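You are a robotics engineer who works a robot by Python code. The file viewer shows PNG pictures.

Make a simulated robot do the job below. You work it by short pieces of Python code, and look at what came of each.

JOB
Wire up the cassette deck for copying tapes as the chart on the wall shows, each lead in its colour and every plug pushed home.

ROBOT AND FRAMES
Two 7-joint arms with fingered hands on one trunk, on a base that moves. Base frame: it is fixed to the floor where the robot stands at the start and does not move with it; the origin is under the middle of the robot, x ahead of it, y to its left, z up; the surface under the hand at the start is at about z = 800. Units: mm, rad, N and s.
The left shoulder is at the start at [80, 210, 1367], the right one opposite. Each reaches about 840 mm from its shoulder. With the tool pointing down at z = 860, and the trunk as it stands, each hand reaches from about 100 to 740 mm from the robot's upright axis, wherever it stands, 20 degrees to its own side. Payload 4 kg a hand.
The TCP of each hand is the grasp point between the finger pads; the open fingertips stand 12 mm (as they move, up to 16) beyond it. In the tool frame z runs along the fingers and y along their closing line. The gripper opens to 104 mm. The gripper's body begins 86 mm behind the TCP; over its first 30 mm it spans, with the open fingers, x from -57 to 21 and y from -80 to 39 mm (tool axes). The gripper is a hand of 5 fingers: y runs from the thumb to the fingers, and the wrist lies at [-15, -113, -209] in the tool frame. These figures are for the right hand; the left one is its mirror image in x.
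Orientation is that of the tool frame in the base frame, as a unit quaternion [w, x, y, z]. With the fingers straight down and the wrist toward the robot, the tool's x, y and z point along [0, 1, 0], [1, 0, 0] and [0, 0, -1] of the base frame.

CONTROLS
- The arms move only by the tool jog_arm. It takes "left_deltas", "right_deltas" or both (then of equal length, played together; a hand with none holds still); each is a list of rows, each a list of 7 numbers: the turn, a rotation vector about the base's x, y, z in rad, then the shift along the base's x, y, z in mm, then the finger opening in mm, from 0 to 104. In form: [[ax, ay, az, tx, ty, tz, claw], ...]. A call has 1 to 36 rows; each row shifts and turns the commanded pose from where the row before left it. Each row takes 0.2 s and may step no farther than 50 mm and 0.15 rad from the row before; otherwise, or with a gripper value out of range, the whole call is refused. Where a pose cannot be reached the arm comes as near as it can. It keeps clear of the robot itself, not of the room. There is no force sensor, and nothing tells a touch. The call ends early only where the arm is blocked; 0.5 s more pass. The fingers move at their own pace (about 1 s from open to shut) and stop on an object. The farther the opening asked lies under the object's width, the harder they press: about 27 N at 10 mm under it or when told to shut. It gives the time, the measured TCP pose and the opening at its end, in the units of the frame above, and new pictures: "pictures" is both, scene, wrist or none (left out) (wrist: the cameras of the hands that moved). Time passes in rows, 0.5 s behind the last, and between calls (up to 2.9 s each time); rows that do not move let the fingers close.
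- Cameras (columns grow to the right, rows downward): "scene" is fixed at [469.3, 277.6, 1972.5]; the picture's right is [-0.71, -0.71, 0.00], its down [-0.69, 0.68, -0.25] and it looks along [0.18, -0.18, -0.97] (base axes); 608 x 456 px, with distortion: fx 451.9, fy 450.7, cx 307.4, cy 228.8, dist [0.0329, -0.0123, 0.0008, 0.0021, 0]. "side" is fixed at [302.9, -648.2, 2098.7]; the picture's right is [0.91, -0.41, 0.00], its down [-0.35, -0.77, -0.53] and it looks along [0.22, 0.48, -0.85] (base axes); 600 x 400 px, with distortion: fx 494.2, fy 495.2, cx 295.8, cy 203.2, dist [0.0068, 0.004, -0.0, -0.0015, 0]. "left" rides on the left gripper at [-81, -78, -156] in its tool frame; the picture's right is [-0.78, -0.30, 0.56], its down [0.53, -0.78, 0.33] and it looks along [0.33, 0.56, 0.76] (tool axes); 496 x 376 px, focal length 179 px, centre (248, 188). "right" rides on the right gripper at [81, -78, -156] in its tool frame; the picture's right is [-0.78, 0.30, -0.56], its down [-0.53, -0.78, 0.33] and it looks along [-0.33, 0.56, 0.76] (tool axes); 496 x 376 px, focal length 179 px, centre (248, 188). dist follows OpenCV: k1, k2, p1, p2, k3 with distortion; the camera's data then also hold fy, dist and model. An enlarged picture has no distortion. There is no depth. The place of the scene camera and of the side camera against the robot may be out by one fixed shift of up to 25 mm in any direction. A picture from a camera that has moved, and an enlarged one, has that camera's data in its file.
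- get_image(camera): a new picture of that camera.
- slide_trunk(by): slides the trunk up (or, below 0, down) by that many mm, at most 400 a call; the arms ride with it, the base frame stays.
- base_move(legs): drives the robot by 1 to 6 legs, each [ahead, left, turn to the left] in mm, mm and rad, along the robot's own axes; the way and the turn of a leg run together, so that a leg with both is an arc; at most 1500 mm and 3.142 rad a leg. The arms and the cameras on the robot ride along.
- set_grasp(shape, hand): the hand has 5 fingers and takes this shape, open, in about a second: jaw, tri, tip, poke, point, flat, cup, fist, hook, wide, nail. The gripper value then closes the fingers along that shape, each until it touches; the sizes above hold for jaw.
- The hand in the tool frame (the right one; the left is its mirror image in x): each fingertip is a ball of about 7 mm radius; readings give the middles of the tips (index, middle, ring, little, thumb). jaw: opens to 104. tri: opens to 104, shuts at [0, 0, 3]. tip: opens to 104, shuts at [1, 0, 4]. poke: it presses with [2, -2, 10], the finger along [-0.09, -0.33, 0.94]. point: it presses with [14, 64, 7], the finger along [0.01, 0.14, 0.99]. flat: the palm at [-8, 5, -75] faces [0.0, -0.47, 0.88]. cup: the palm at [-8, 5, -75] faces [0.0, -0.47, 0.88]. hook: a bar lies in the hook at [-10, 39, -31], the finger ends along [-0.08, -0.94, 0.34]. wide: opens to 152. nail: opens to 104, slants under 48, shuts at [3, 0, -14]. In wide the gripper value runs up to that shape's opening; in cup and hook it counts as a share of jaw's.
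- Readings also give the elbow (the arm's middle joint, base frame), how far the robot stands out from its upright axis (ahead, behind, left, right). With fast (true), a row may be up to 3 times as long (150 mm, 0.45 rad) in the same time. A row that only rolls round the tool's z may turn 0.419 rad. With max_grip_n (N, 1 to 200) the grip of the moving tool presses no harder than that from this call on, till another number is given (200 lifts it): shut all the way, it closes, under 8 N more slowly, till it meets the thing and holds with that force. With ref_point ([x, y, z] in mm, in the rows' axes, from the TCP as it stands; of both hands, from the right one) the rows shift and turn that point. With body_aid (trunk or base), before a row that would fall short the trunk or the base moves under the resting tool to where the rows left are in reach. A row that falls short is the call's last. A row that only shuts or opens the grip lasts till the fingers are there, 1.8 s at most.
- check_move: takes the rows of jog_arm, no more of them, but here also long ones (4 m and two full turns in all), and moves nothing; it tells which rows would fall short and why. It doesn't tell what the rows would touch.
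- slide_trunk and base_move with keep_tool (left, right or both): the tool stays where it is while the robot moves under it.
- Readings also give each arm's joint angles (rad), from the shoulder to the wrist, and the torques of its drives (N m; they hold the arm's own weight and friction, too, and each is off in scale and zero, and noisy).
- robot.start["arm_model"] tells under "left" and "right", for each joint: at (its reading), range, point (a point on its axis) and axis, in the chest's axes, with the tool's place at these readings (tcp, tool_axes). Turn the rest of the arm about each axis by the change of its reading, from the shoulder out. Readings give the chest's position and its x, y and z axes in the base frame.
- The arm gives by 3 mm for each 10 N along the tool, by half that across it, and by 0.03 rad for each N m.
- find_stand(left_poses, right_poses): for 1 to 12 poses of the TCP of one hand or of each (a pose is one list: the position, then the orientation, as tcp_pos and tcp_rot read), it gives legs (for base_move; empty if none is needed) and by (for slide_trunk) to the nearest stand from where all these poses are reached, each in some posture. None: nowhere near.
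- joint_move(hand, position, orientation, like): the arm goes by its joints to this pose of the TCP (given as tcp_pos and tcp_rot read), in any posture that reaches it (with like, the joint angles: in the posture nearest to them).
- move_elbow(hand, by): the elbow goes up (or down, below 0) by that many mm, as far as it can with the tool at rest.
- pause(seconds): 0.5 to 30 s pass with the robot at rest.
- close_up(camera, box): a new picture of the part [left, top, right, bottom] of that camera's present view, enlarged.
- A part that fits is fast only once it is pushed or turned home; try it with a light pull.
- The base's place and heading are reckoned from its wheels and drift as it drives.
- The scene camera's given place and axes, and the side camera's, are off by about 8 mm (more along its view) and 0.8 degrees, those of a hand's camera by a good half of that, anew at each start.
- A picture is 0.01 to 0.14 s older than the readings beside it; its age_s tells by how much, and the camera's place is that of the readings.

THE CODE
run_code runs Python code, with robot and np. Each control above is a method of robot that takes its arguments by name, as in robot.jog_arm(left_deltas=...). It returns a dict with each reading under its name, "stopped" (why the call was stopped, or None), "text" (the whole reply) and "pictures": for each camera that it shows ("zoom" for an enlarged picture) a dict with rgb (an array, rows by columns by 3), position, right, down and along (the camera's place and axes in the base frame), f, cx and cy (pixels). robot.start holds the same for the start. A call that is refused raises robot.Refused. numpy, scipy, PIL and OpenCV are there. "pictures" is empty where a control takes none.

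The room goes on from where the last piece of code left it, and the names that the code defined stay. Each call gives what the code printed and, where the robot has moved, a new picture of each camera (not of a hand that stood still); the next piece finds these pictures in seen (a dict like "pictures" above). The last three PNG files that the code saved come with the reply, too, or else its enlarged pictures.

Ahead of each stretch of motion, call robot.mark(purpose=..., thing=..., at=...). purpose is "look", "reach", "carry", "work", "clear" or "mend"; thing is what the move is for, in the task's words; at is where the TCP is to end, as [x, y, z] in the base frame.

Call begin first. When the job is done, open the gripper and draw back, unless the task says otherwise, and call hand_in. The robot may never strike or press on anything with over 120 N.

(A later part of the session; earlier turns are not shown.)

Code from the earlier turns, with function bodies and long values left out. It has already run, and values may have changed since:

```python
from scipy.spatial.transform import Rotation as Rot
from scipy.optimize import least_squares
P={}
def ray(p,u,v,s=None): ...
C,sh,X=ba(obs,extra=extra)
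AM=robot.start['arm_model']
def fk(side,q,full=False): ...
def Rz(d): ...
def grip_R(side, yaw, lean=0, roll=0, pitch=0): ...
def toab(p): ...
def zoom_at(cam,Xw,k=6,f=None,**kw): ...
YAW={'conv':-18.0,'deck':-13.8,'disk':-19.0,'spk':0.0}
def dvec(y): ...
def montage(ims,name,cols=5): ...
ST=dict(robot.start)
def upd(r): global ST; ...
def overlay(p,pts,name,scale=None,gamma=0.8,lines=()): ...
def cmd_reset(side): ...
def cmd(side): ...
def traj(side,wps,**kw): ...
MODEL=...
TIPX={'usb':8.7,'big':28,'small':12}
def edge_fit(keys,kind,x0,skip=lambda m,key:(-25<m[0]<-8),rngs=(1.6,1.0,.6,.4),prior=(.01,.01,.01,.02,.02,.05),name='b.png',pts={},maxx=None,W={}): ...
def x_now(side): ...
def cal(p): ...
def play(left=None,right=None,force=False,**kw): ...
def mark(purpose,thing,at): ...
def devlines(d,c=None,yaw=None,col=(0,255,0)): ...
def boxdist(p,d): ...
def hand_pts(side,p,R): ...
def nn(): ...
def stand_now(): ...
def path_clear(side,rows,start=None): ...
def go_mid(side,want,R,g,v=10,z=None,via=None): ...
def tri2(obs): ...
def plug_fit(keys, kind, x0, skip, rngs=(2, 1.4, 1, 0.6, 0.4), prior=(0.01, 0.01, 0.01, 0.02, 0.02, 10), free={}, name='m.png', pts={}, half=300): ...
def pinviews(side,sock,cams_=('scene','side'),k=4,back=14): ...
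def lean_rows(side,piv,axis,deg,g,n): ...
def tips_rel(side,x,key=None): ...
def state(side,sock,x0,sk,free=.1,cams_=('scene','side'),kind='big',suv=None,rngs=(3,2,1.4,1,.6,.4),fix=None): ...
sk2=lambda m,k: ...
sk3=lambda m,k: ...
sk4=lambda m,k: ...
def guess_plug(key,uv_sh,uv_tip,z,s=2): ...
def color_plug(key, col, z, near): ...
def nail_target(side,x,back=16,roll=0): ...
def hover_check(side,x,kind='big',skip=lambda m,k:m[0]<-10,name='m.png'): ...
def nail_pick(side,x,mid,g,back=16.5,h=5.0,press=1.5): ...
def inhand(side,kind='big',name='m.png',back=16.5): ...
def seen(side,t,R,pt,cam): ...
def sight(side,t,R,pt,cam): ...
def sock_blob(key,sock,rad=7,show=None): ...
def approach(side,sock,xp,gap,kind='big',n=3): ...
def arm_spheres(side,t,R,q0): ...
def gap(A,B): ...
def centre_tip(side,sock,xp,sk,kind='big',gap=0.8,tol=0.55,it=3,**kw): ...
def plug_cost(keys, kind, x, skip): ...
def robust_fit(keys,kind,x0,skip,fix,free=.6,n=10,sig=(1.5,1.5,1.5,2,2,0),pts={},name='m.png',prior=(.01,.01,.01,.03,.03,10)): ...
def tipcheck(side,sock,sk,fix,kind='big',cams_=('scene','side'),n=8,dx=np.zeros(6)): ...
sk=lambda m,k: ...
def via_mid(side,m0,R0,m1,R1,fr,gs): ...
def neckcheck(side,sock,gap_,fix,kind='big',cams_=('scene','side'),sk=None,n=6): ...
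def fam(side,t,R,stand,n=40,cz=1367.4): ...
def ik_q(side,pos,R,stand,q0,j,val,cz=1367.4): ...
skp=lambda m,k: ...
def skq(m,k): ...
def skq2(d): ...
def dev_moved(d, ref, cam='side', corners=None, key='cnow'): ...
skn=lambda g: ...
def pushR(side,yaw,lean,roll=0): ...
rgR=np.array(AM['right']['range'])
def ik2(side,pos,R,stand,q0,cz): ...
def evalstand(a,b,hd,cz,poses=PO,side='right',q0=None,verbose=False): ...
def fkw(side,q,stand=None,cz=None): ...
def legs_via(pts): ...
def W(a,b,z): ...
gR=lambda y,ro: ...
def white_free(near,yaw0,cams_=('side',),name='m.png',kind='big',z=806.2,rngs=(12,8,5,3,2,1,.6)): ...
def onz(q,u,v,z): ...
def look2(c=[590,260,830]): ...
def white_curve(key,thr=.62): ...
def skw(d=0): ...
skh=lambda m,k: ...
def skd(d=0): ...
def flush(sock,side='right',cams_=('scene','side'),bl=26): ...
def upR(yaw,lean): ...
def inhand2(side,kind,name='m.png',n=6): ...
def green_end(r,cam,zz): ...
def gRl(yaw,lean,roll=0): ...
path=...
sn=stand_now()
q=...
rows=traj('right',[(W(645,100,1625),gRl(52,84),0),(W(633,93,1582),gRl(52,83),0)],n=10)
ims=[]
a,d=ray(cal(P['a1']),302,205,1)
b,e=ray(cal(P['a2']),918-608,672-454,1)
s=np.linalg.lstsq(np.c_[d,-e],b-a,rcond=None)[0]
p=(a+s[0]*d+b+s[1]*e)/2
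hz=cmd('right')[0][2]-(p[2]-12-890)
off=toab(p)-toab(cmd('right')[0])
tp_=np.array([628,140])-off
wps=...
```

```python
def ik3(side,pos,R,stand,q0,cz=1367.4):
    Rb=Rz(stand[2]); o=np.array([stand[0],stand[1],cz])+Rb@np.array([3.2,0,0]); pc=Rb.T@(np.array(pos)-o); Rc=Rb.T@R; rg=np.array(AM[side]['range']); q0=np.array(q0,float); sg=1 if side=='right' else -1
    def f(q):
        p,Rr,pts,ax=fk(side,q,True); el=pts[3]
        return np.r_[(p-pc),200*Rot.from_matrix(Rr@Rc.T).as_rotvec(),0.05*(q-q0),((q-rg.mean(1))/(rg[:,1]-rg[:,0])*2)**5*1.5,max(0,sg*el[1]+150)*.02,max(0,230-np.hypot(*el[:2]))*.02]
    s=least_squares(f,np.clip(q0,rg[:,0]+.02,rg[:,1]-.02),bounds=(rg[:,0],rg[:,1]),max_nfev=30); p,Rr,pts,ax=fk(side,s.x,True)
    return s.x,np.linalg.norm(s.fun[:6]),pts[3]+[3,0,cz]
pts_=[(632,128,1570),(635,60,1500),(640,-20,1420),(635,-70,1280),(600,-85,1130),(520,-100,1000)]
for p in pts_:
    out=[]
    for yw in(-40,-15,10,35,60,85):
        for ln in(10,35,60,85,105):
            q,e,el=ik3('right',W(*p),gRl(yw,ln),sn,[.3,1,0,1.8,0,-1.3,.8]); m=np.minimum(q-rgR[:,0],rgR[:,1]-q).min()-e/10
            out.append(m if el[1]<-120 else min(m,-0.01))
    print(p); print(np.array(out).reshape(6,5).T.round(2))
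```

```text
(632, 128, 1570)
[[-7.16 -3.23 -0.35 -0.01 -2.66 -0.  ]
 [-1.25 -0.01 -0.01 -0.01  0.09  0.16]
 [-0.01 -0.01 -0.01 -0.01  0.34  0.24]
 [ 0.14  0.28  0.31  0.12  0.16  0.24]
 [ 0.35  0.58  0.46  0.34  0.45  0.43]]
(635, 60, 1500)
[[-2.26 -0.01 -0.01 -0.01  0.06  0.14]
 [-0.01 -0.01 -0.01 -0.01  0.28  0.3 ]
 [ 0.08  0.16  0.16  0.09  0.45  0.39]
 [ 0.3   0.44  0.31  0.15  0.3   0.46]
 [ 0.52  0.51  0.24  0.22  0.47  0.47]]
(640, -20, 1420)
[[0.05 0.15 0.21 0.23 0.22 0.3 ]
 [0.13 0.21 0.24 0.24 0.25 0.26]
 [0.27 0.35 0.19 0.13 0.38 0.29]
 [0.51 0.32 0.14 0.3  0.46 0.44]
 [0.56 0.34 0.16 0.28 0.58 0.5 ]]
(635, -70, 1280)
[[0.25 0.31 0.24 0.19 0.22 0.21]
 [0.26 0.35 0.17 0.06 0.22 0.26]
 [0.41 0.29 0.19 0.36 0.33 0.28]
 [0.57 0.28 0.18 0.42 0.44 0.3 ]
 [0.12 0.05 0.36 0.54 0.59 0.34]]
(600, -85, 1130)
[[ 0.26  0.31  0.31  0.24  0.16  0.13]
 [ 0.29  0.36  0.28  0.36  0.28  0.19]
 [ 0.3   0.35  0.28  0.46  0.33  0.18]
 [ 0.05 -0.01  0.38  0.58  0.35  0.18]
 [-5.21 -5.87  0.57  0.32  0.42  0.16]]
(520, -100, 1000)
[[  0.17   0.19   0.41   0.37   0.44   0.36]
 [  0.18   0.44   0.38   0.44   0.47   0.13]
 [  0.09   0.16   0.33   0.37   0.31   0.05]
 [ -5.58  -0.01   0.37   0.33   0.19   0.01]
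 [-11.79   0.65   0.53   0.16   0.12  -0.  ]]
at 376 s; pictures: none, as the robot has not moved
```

```python
hz=1562
wps=[(W(634,128,hz+5),gRl(62,98),0),(W(634,108,hz-22),gRl(64,98),0),(W(638,45,hz-75),gRl(65,92),0),(W(645,-25,hz-140),gRl(64,80),0)]
rows=traj('right',wps,v=16,w=.08); print(len(rows)); print(robot.check_move(right_deltas=rows)['text'][:330])
wp2=[(W(635,-70,1280),gRl(56,66),0),(W(600,-85,1130),gRl(38,45),0),(W(520,-100,1000),gRl(15,25),0),(W(425,-160,910),gRl(3,13,-10),0),(W(385,-245,860),gRl(0,11,-18),0)]
rr=traj('right',wps+wp2,v=45,w=.14); print(len(rr)); print(robot.check_move(right_deltas=rr)['text'][:330])
```

```text
19
right hand would fall short: row 8, 9, 10, 11, 12, 13, 14, 15, 16, 17, 18, 19 (row 8: the arm would meet the robot's body; short by 6.0 mm and 0.0 rad; another posture of the arm reaches the last pose; with body_aid the robot looks for a place from which the rows are in reach)
right fingertips at the last pose, as now bent (base
25
right hand would fall short: row 5, 6, 7, 8, 9, 10, 11, 12, 17, 18, 19, 20, 21, 22, 23, 24, 25 (row 5: the arm would meet the robot's body; short by 38.0 mm and 0.052 rad; another posture of the arm reaches the last pose; with body_aid the robot looks for a place from which the rows are in reach)
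right fingertips at the last pos
at 378 s; pictures: scene, side
```

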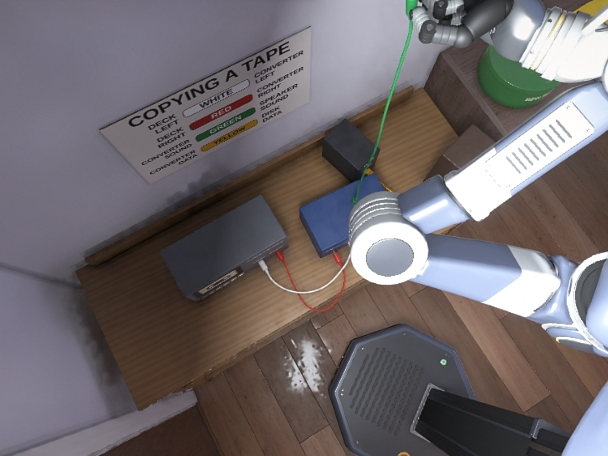

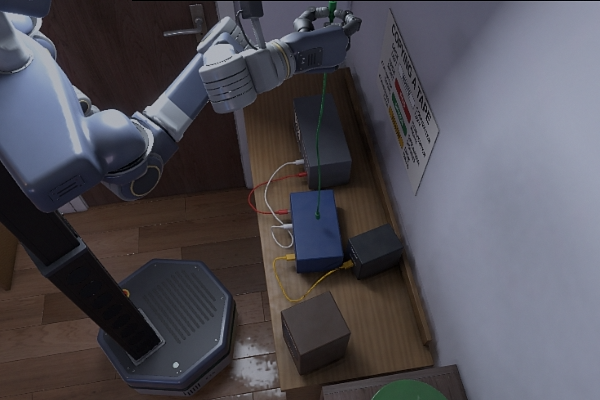

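```python
rows=traj('right',wps[:1],v=16,w=.08); r=play(right=rows)
print(ST['right_elbow'])
r=upd(robot.move_elbow(hand='right',by=-150)); print(r['text'][:100],ST['right_elbow'],ST['right_joint angles']); cmd_reset('right')
zoom_at('side',W(625,110,900),k=5,key='a1'); zoom_at('scene',W(625,110,900),k=5,key='a2'); montage([overlay(P[k],{},None,scale=1.2,gamma=.55) for k in('a1','a2')],'m.png',2)
rows=traj('right',wps[1:],v=16,w=.08); print(len(rows)); print(robot.check_move(right_deltas=rows)['text'][:330])
rr=traj('right',wps[1:]+wp2,v=45,w=.14); print(len(rr)); print(robot.check_move(right_deltas=rr)['text'][:330])
```

```text
right at [ 646.39  -36.01 1567.15] err [ 0.54 -1.19  0.15] [-3. -2.  1.] w 5.4 q [-0.28  1.81  1.05  2.   -0.2  -1.92  0.5 ]
[470.3, 126.1, 1432.2]
time_s: 381.4
left_tcp_pos: [167.4, 355.1, 938.0]
left_tcp_rot: [-0.111, 0.535, 0.82, -0.172]
left_g [519.8, 3.8, 1279.3] [0.157, 1.328, 0.606, 2.002, 0.452, -1.84, 1.185]
15
every row is in reach
right fingertips at the last pose, as now bent (base frame): [[628.0, -193.0, 1428.0], [599.0, -231.0, 1424.0], [593.0, -239.0, 1409.0], [588.0, -244.0, 1398.0], [608.0, -186.0, 1427.0]]
23
every row is in reach
right fingertips at the last pose, as now bent (base frame): [[322.0, -332.0, 875.0], [301.0, -310.0, 913.0], [283.0, -307.0, 916.0], [271.0, -305.0, 917.0], [320.0, -312.0, 870.0]]
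at 381 s; pictures: scene, right, side, m.png
```

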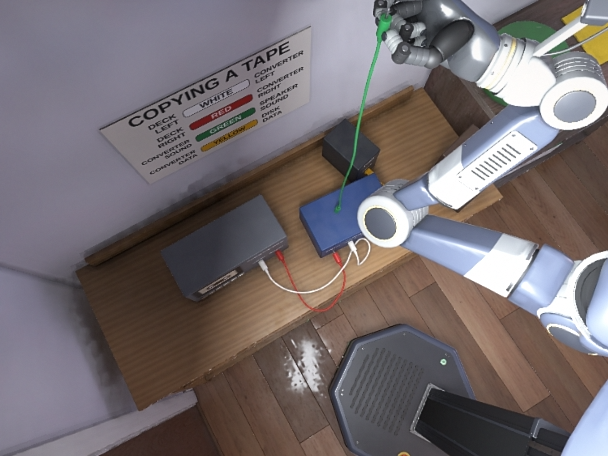

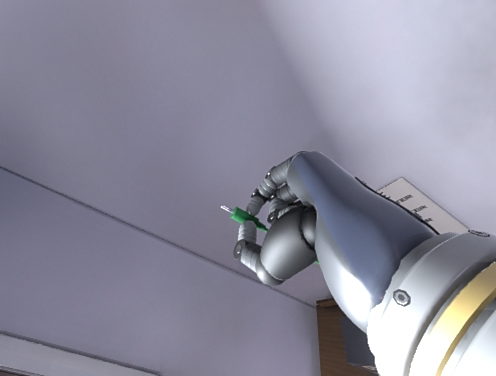

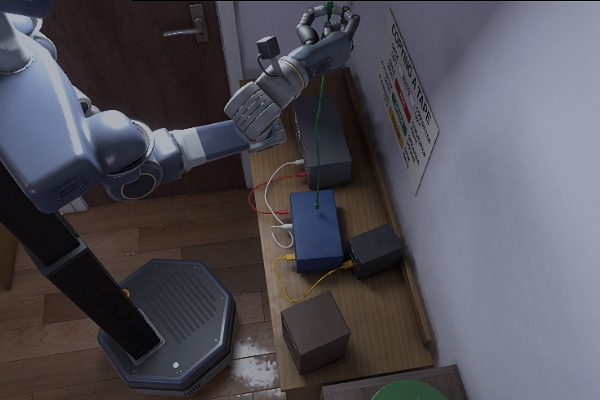

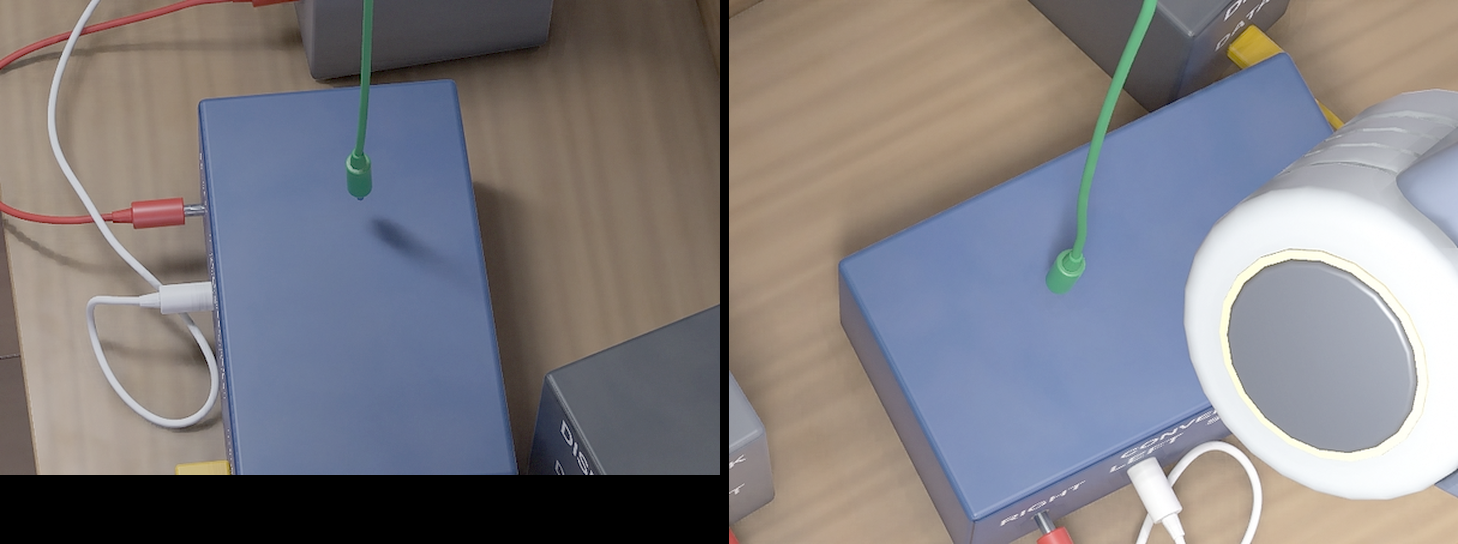

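```python
wps=[(W(628,122,1548),gRl(64,98),0),(W(626,100,1525),gRl(64,98),0),(W(630,40,1475),gRl(65,92),0),(W(638,-30,1410),gRl(64,80),0)]
rows=traj('right',wps,v=17,w=.08); r=play(right=rows)
zoom_at('side',W(625,60,900),k=3.5,key='a1'); zoom_at('scene',W(625,60,900),k=3.5,key='a2'); montage([overlay(P[k],{},None,scale=1.3,gamma=.55) for k in('a1','a2')],'m.png',2)
```

```text
right at [ 607.8  -186.27 1409.66] err [-2.39  2.5  -0.34] [ 0. -1.  2.] w 5.3 q [ 1.06  0.87  0.26  1.84  1.26 -1.79  0.98]
at 386 s; pictures: scene, right, side, m.png
```

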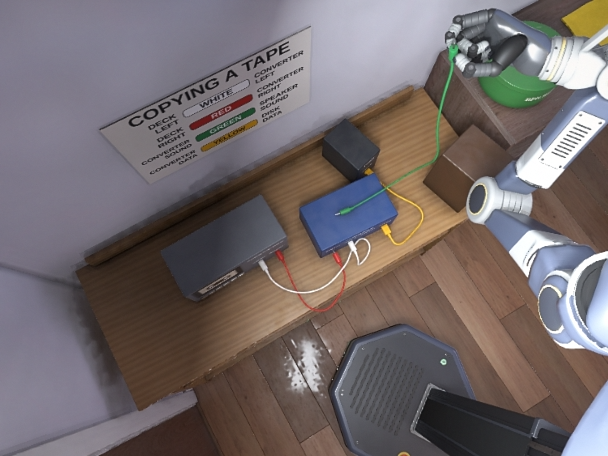

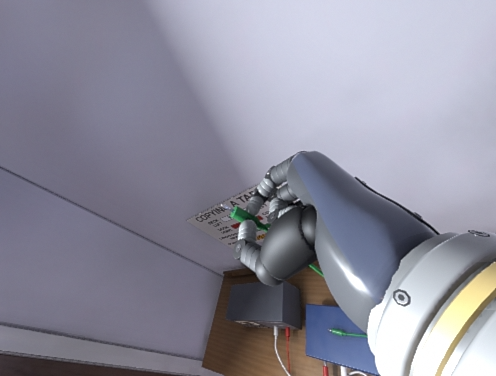

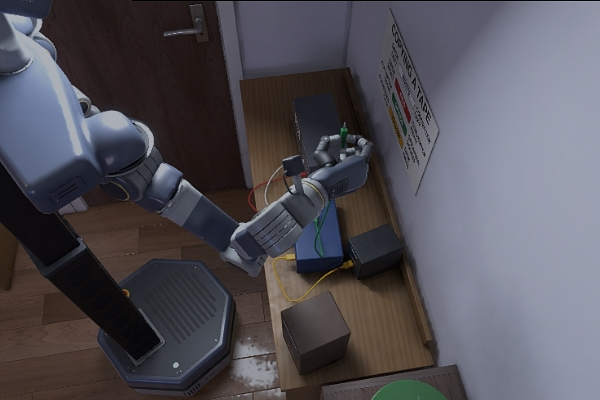

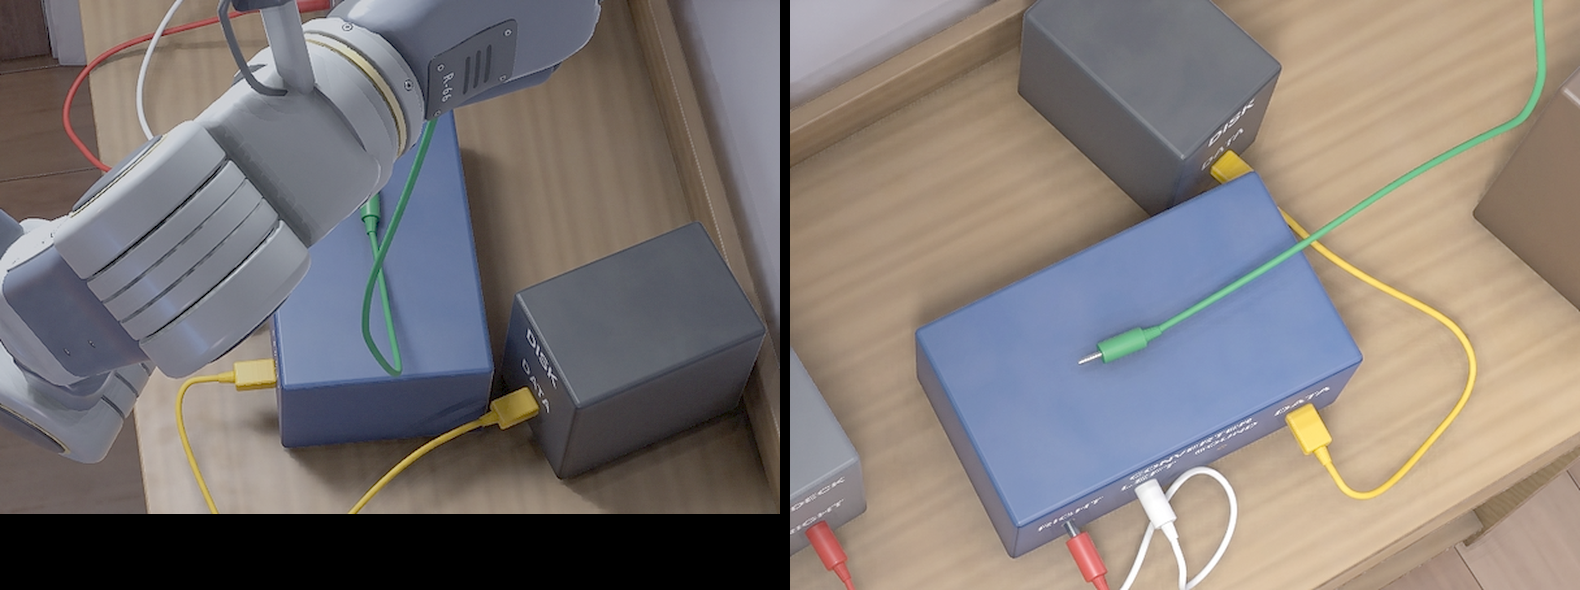

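```python
def camview(side,t,R,pt):
    sx=1 if side=='right' else -1; c=t+R@np.array([81*sx,-78,-156]); rt=R@np.array([-.78,.3*sx,-.56*sx]); dn=R@np.array([-.53*sx,-.78,.33]); al=R@np.array([-.33*sx,.56,.76]); d=pt-c
    return np.array([248+179*(d@rt)/(d@al),188+179*(d@dn)/(d@al)]).round(),c.round()
S0=X['spk_S']; nS=dvec(YAW['spk'])
look=(S0-112*nS+[0,4,22],gRl(0,14,-14)); print(toab(look[0]),camview('right',*look,S0))
wp2=[(W(555,-75,1335),gRl(60,68),0),(W(465,-175,1215),gRl(48,50),0),(W(392,-245,1060),gRl(25,28,-4),0),(W(372,-262,930),gRl(6,16,-10),0),(*look,0)]
for t,R,g in wp2:
    q,e,el=ik3('right',t,R,sn,ST['right_joint angles']); print(q.round(2),round(e,1),el.round(),round(min(boxdist(h,'spk')-r for h,r in hand_pts('right',t,R))))
rows=traj('right',wp2,v=34,w=.11); print(len(rows)); print(robot.check_move(right_deltas=rows)['text'][:330])
```

```text
[ 382.75 -258.47] (array([146., 184.]), array([ 347., -229., 1010.]))
[ 1.6   0.67 -0.06  2.02  1.49 -1.83  0.86] 0.0 [  74. -381. 1121.] 309
[ 1.87  0.38  0.07  2.06  1.27 -2.01  0.3 ] 18.0 [  54. -300. 1082.] 211
[ 1.35 -0.07  0.79  2.12  0.83 -1.65 -0.29] 0.0 [  87. -172. 1069.] 121
[ 1.87 -0.45  0.09  1.95  0.56 -0.76 -0.35] 0.1 [ 126.  -68. 1107.] 118
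[ 1.87 -0.49 -0.04  1.71  0.45 -0.35 -0.27] 0.0 [ 126.  -57. 1113.] 74
22
right hand would fall short: row 8, 9, 10, 11, 12, 13, 14 (row 8: joint 1, 6 at its end (1 is at the shoulder); short by 6.0 mm and 0.017 rad; another posture of the arm reaches the last pose; with body_aid the robot looks for a place from which the rows are in reach)
right fingertips at the last pose, as now bent (base frame):
at 386 s; pictures: scene, side
```

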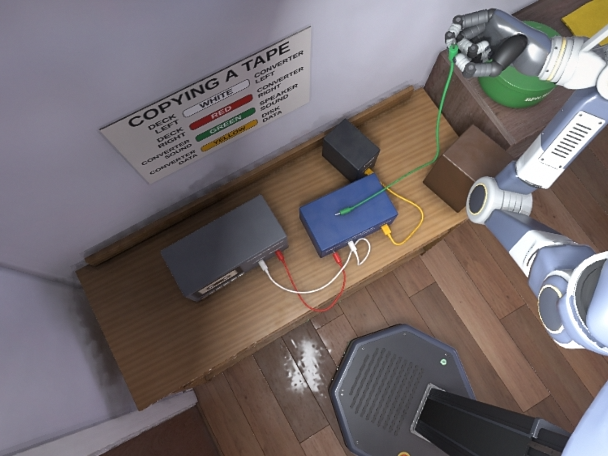

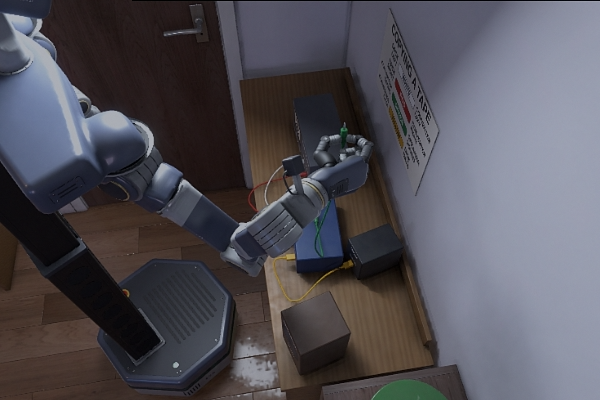

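```python
for p in [(555,-70,1330),(470,-140,1210),(410,-200,1070),(385,-245,940)]:
    out=[]
    for yw in(-40,-15,10,35,60):
        for ln in(0,20,40,60,80):
            q,e,el=ik3('right',W(*p),gRl(yw,ln),sn,[.6,.4,0,2,0.3,-1.5,.8]); m=np.minimum(q-rgR[:,0],rgR[:,1]-q).min()-e/10
            out.append(m if el[1]<-110 else min(m,-0.01))
    print(p); print(np.array(out).reshape(5,5).T.round(2))
```

```text
(555, -70, 1330)
[[ 0.13  0.18  0.22  0.24  0.09]
 [ 0.13  0.19  0.23  0.05  0.09]
 [ 0.17  0.22  0.17  0.07  0.11]
 [ 0.27  0.06 -0.66  0.15  0.15]
 [ 0.3  -0.74 -2.64  0.18  0.25]]
(470, -140, 1210)
[[ 0.31  0.32  0.19  0.11 -3.96]
 [ 0.25  0.07 -0.   -2.75 -3.6 ]
 [ 0.07 -2.89 -1.4  -0.63 -2.87]
 [ 0.02 -3.76 -0.01  0.04 -1.8 ]
 [ 0.14 -0.01 -0.01  0.26 -0.4 ]]
(410, -200, 1070)
[[ 0.32  0.12  0.14  0.17  0.16]
 [ 0.07  0.09 -0.01  0.25 -0.48]
 [ 0.15  0.03 -0.01  0.14  0.41]
 [ 0.1  -0.01 -0.02  0.05  0.43]
 [-0.01 -0.01 -0.01  0.15  0.35]]
(385, -245, 940)
[[ 0.3   0.55  0.51 -0.01  0.36]
 [ 0.51  0.35 -0.01  0.33  0.2 ]
 [ 0.32  0.13  0.1   0.38  0.49]
 [-0.39  0.11  0.22  0.39  0.37]
 [-0.01  0.24  0.06  0.52  0.19]]
at 386 s; pictures: none, as the robot has not moved
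```

```python
look=(S0-100*nS+[0,4,20],gRl(-2,12,-10)); print(camview('right',*look,S0))
cands={'A':[(W(585,-65,1335),gRl(28,35),0),(W(490,-125,1215),gRl(-12,5),0),(W(420,-195,1070),gRl(-25,3),0),(W(392,-245,940),gRl(-12,10,-4),0),(*look,0)],
'B':[(W(600,-70,1310),gRl(35,45),0),(W(520,-115,1170),gRl(0,15),0),(W(430,-180,1030),gRl(-15,6),0),(W(392,-245,925),gRl(-8,10,-4),0),(*look,0)],
'C':[(W(610,-70,1290),gRl(50,62),0),(W(540,-110,1140),gRl(28,38),0),(W(440,-160,1000),gRl(8,18),0),(W(392,-235,910),gRl(0,12,-6),0),(*look,0)]}
for k,w in cands.items():
    rows=traj('right',w,v=36,w=.12); t=robot.check_move(right_deltas=rows)['text']; print(k,len(rows),t[:t.find('right fingertips')]); path_clear('right',rows)
```

```text
(array([155., 188.]), array([ 368., -242., 1014.]))
A 29 right hand would fall short: row 16, 17, 19, 20, 21, 22, 23, 24, 25, 26, 27 (row 16: the arm would meet the robot's body; short by 24.0 mm and 0.105 rad; another posture of the arm reaches the last pose; with body_aid the robot looks for a place from which the rows are in reach)

clearance {'spk': 51} q [ 1.87  1.15 -2.57  1.66  0.3  -1.47  2.65]
B 26 right hand would fall short: row 15, 16, 17, 22, 23, 24, 25, 26 (row 15: joint 1, 6 at its end (1 is at the shoulder); short by 21.0 mm and 0.052 rad; another posture of the arm reaches the last pose; with body_aid the robot looks for a place from which the rows are in reach)

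clearance {'spk': 51} q [ 1.87  1.15 -2.57  1.66  0.3  -1.47  2.65]
C 20 every row is in reach

clearance {'spk': 35} q [ 0.96 -0.51  0.33  1.74 -0.42 -0.53  1.06]
at 386 s; pictures: scene, side
```

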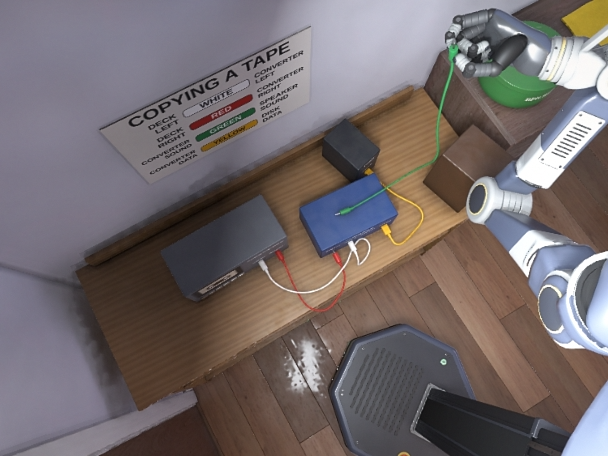

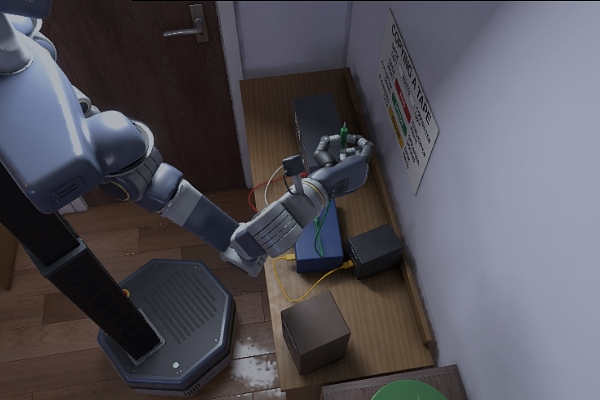

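```python
mark('carry','green plug to speaker SOUND',S0-36*nS)
w=[(W(605,-50,1290),gRl(50,62),0),(W(535,-85,1140),gRl(28,38),0)]
rest=[(W(440,-150,1000),gRl(8,18),0),(W(392,-235,910),gRl(0,12,-6),0),(*look,0)]
rr=traj('right',w+rest,v=36,w=.12); t=robot.check_move(right_deltas=rr)['text']; print(t[:60])
if 'every row' in t:
    r=play(right=traj('right',w,v=30,w=.11))
zoom_at('side',W(580,-60,880),k=2.8,key='a1'); zoom_at('scene',W(580,-60,880),k=2.8,key='a2'); montage([overlay(P[k],{},None,scale=1.3,gamma=.55) for k in('a1','a2')],'m.png',2)
```

```text
every row is in reach
right fingertips at the last pose, as 
right at [ 498.33 -215.53 1140.46] err [1.65 0.73 0.46] [-6. -3. -1.] w 5.2 q [ 1.11 -0.08  0.13  2.44  0.41 -1.54  0.55]
at 389 s; pictures: scene, right, side, m.png
```

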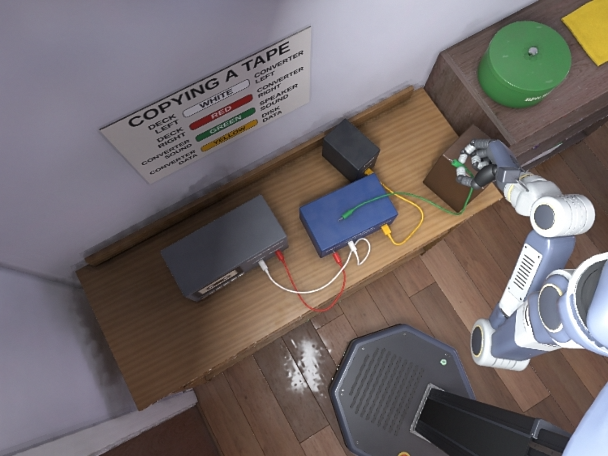

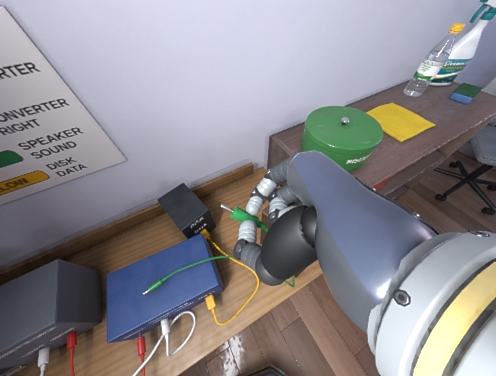

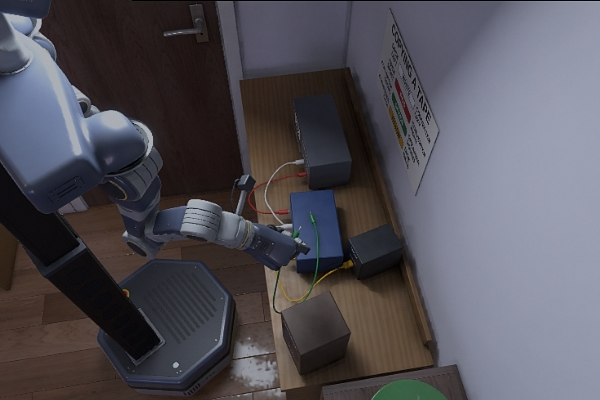

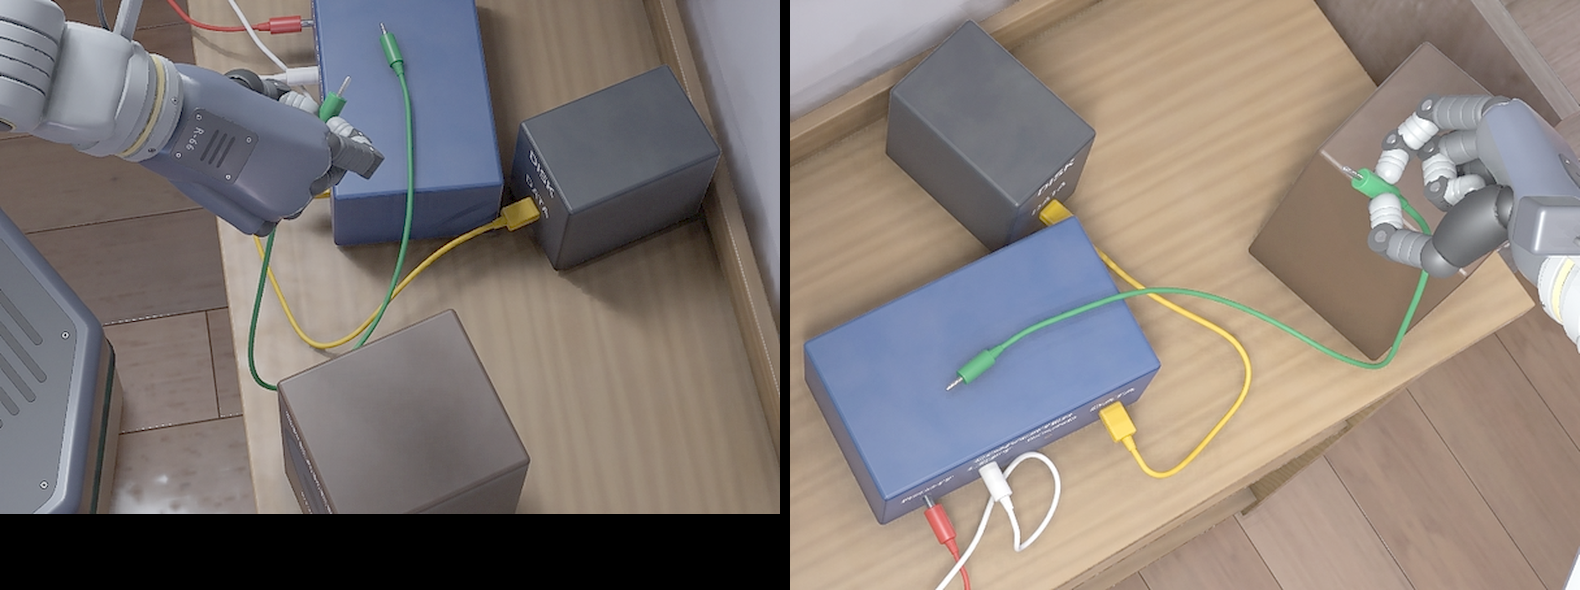

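```python
rows=traj('right',rest,v=28,w=.1); path_clear('right',rows); r=play(right=rows,blend=0)
zoom_at('right',S0,k=3,scale=2,key='sp1'); zoom_at('side',S0,k=6,scale=2,key='sp2'); zoom_at('scene',W(520,-100,850),k=2.6,key='a2')
montage([overlay(P['sp1'],{'S':S0},None,gamma=.5,lines=devlines('spk')),overlay(P['sp2'],{'S':S0},None,gamma=.5,lines=devlines('spk')),overlay(P['a2'],{},None,scale=1.3,gamma=.55)],'m.png',2)
```

```text
clearance {'spk': 37} q [ 0.96 -0.51  0.33  1.74 -0.42 -0.53  1.06]
right at [ 318.12 -344.21  860.09] err [ 0.26  1.85 -0.71] [ 1.  2. -2.] w 5.5 q [ 1.34 -0.46  0.14  1.73 -0.27 -0.47  0.71]
at 393 s; pictures: scene, right, side
```

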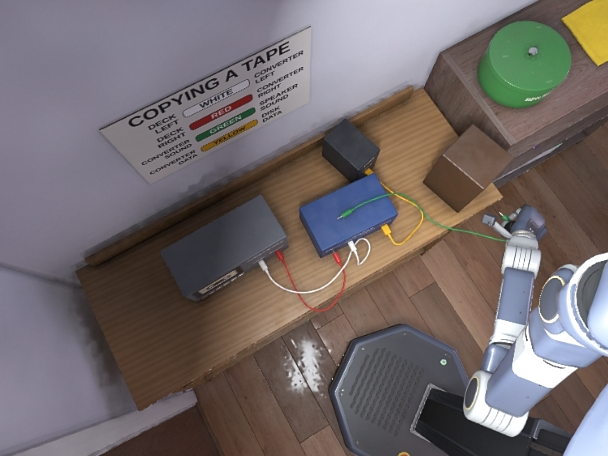

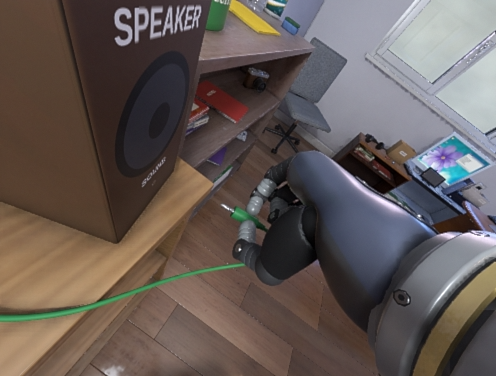

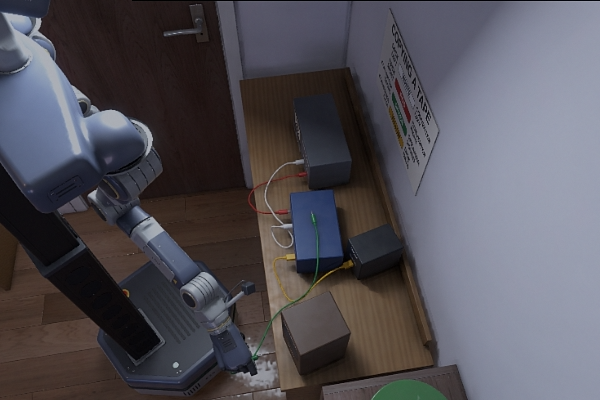

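View /workdir/runs/start0/m.png

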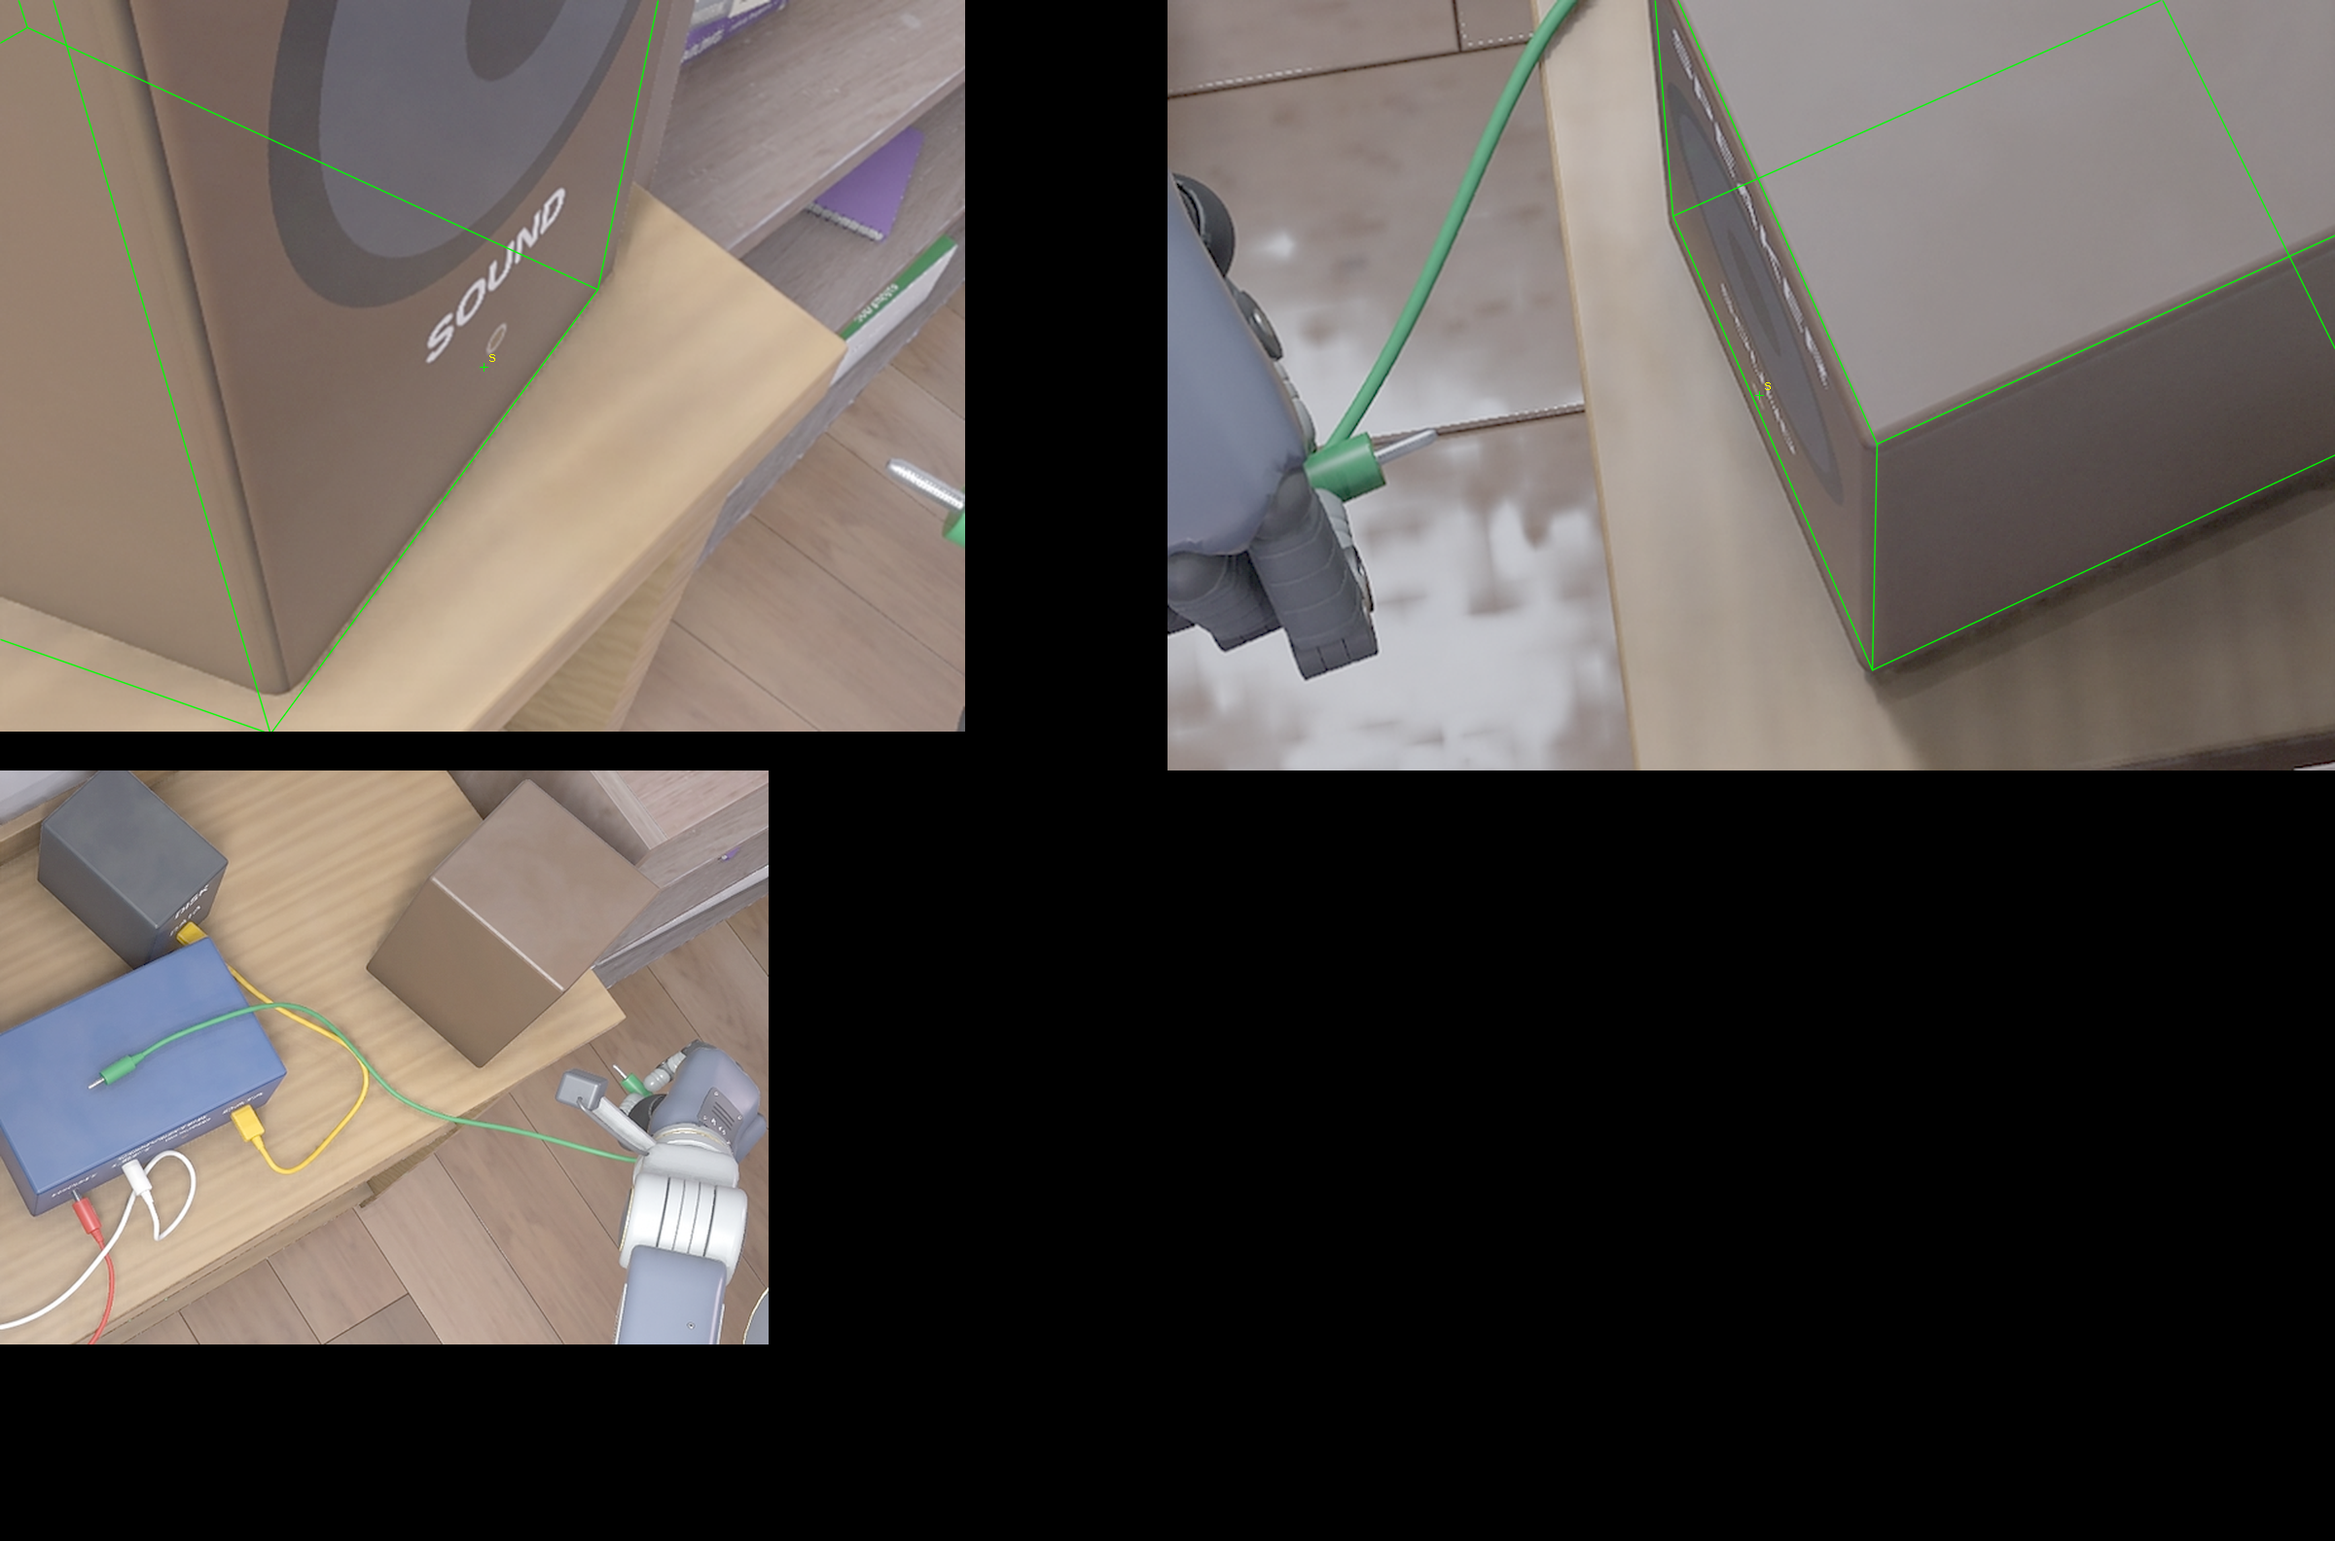

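```python
print(TIPX)
g2=W(620,125,896); zoom_at('scene',g2,k=6,key='g2c'); zoom_at('side',g2,k=6,key='g2s')
o=color_plug('g2c','green',896,g2); print(o[:1]); yw=o[0][1]%180
xG2=edge_fit(['g2c','g2s'],'small',np.r_[o[0][0]+13*dvec(yw),yw,0,0],skip=lambda m,k:m[0]<-26 or m[0]>8,prior=(.01,.01,.01,.003,.3,3),name='m.png',rngs=(5,3,2,1,.6)); print(toab(xG2[:3]))
```

```text
{'usb': 8.7, 'big': 30, 'small': 12, 'disk': 30, 'conv': 30, 'deck': 30}
[(array([620.17, -53.26, 896.  ]), np.float64(77.30033263988855))]
  g2c 105 med|e| 0.07;  g2s 100 med|e| 0.10;
fit [623.14 -38.42 897.98  77.09   1.98  -0.  ]
[612.91 118.83]
at 393 s; pictures: m.png
```

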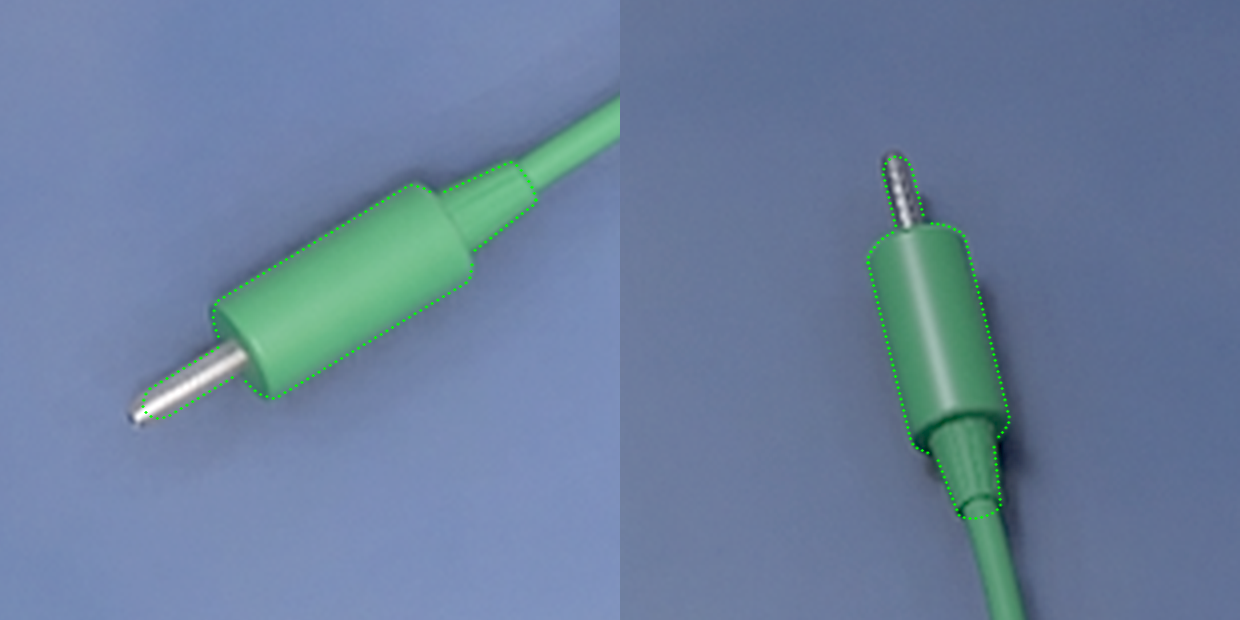

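```python
for M in MODEL['small']:
    xs_=np.unique(M[:,0].round(2)); print([(float(x_),float(np.hypot(*M[abs(M[:,0]-x_)<.01][:,1:].T).max().round(2))) for x_ in xs_])
def rev(prof,n=32):
    th=np.linspace(0,2*np.pi,n,endpoint=False); return np.array([[x_,r_*np.cos(t),r_*np.sin(t)] for x_,r_ in prof for t in th])
ip=[i for i,M in enumerate(MODEL['small']) if M[:,0].max()>5][0]
MODEL['small']=list(MODEL['small']); MODEL['small'][ip]=rev([(0,1.75),(12,1.75),(14,.85)]); TIPX['small']=14
xG2=edge_fit(['g2c','g2s'],'small',xG2,skip=lambda m,k:m[0]<-26,prior=(.01,.01,.01,.003,.3,3),name=None,rngs=(1,.6,.4))
# held plug: scene + side first
c0=x_now('right')
zoom_at('scene',c0[:3],k=6,scale=2,key='v_scene'); zoom_at('side',c0[:3],k=6,scale=2,key='v_side'); zoom_at('right',c0[:3],k=4,scale=2,key='v_right')
montage([overlay(P[k],{'x':c0[:3]},None,scale=2,gamma=.55) for k in('v_right','v_scene','v_side')],'m.png',2); print(c0)
```

```text
[(-26.0, 5.2), (-25.2, 6.0), (-0.8, 6.0), (0.0, 5.2)]
[(0.0, 1.75), (10.42, 1.75), (11.3, 1.44), (12.0, 0.7)]
[(-36.0, 2.6), (-26.0, 3.7)]
  g2c 125 med|e| 0.06;  g2s 116 med|e| 0.06;
fit [623.09 -38.51 898.32  77.3    3.31  -0.  ]
[ 336.19 -341.03  875.24   -4.29    4.39   -9.39]
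at 393 s; pictures: none, as the robot has not moved
```

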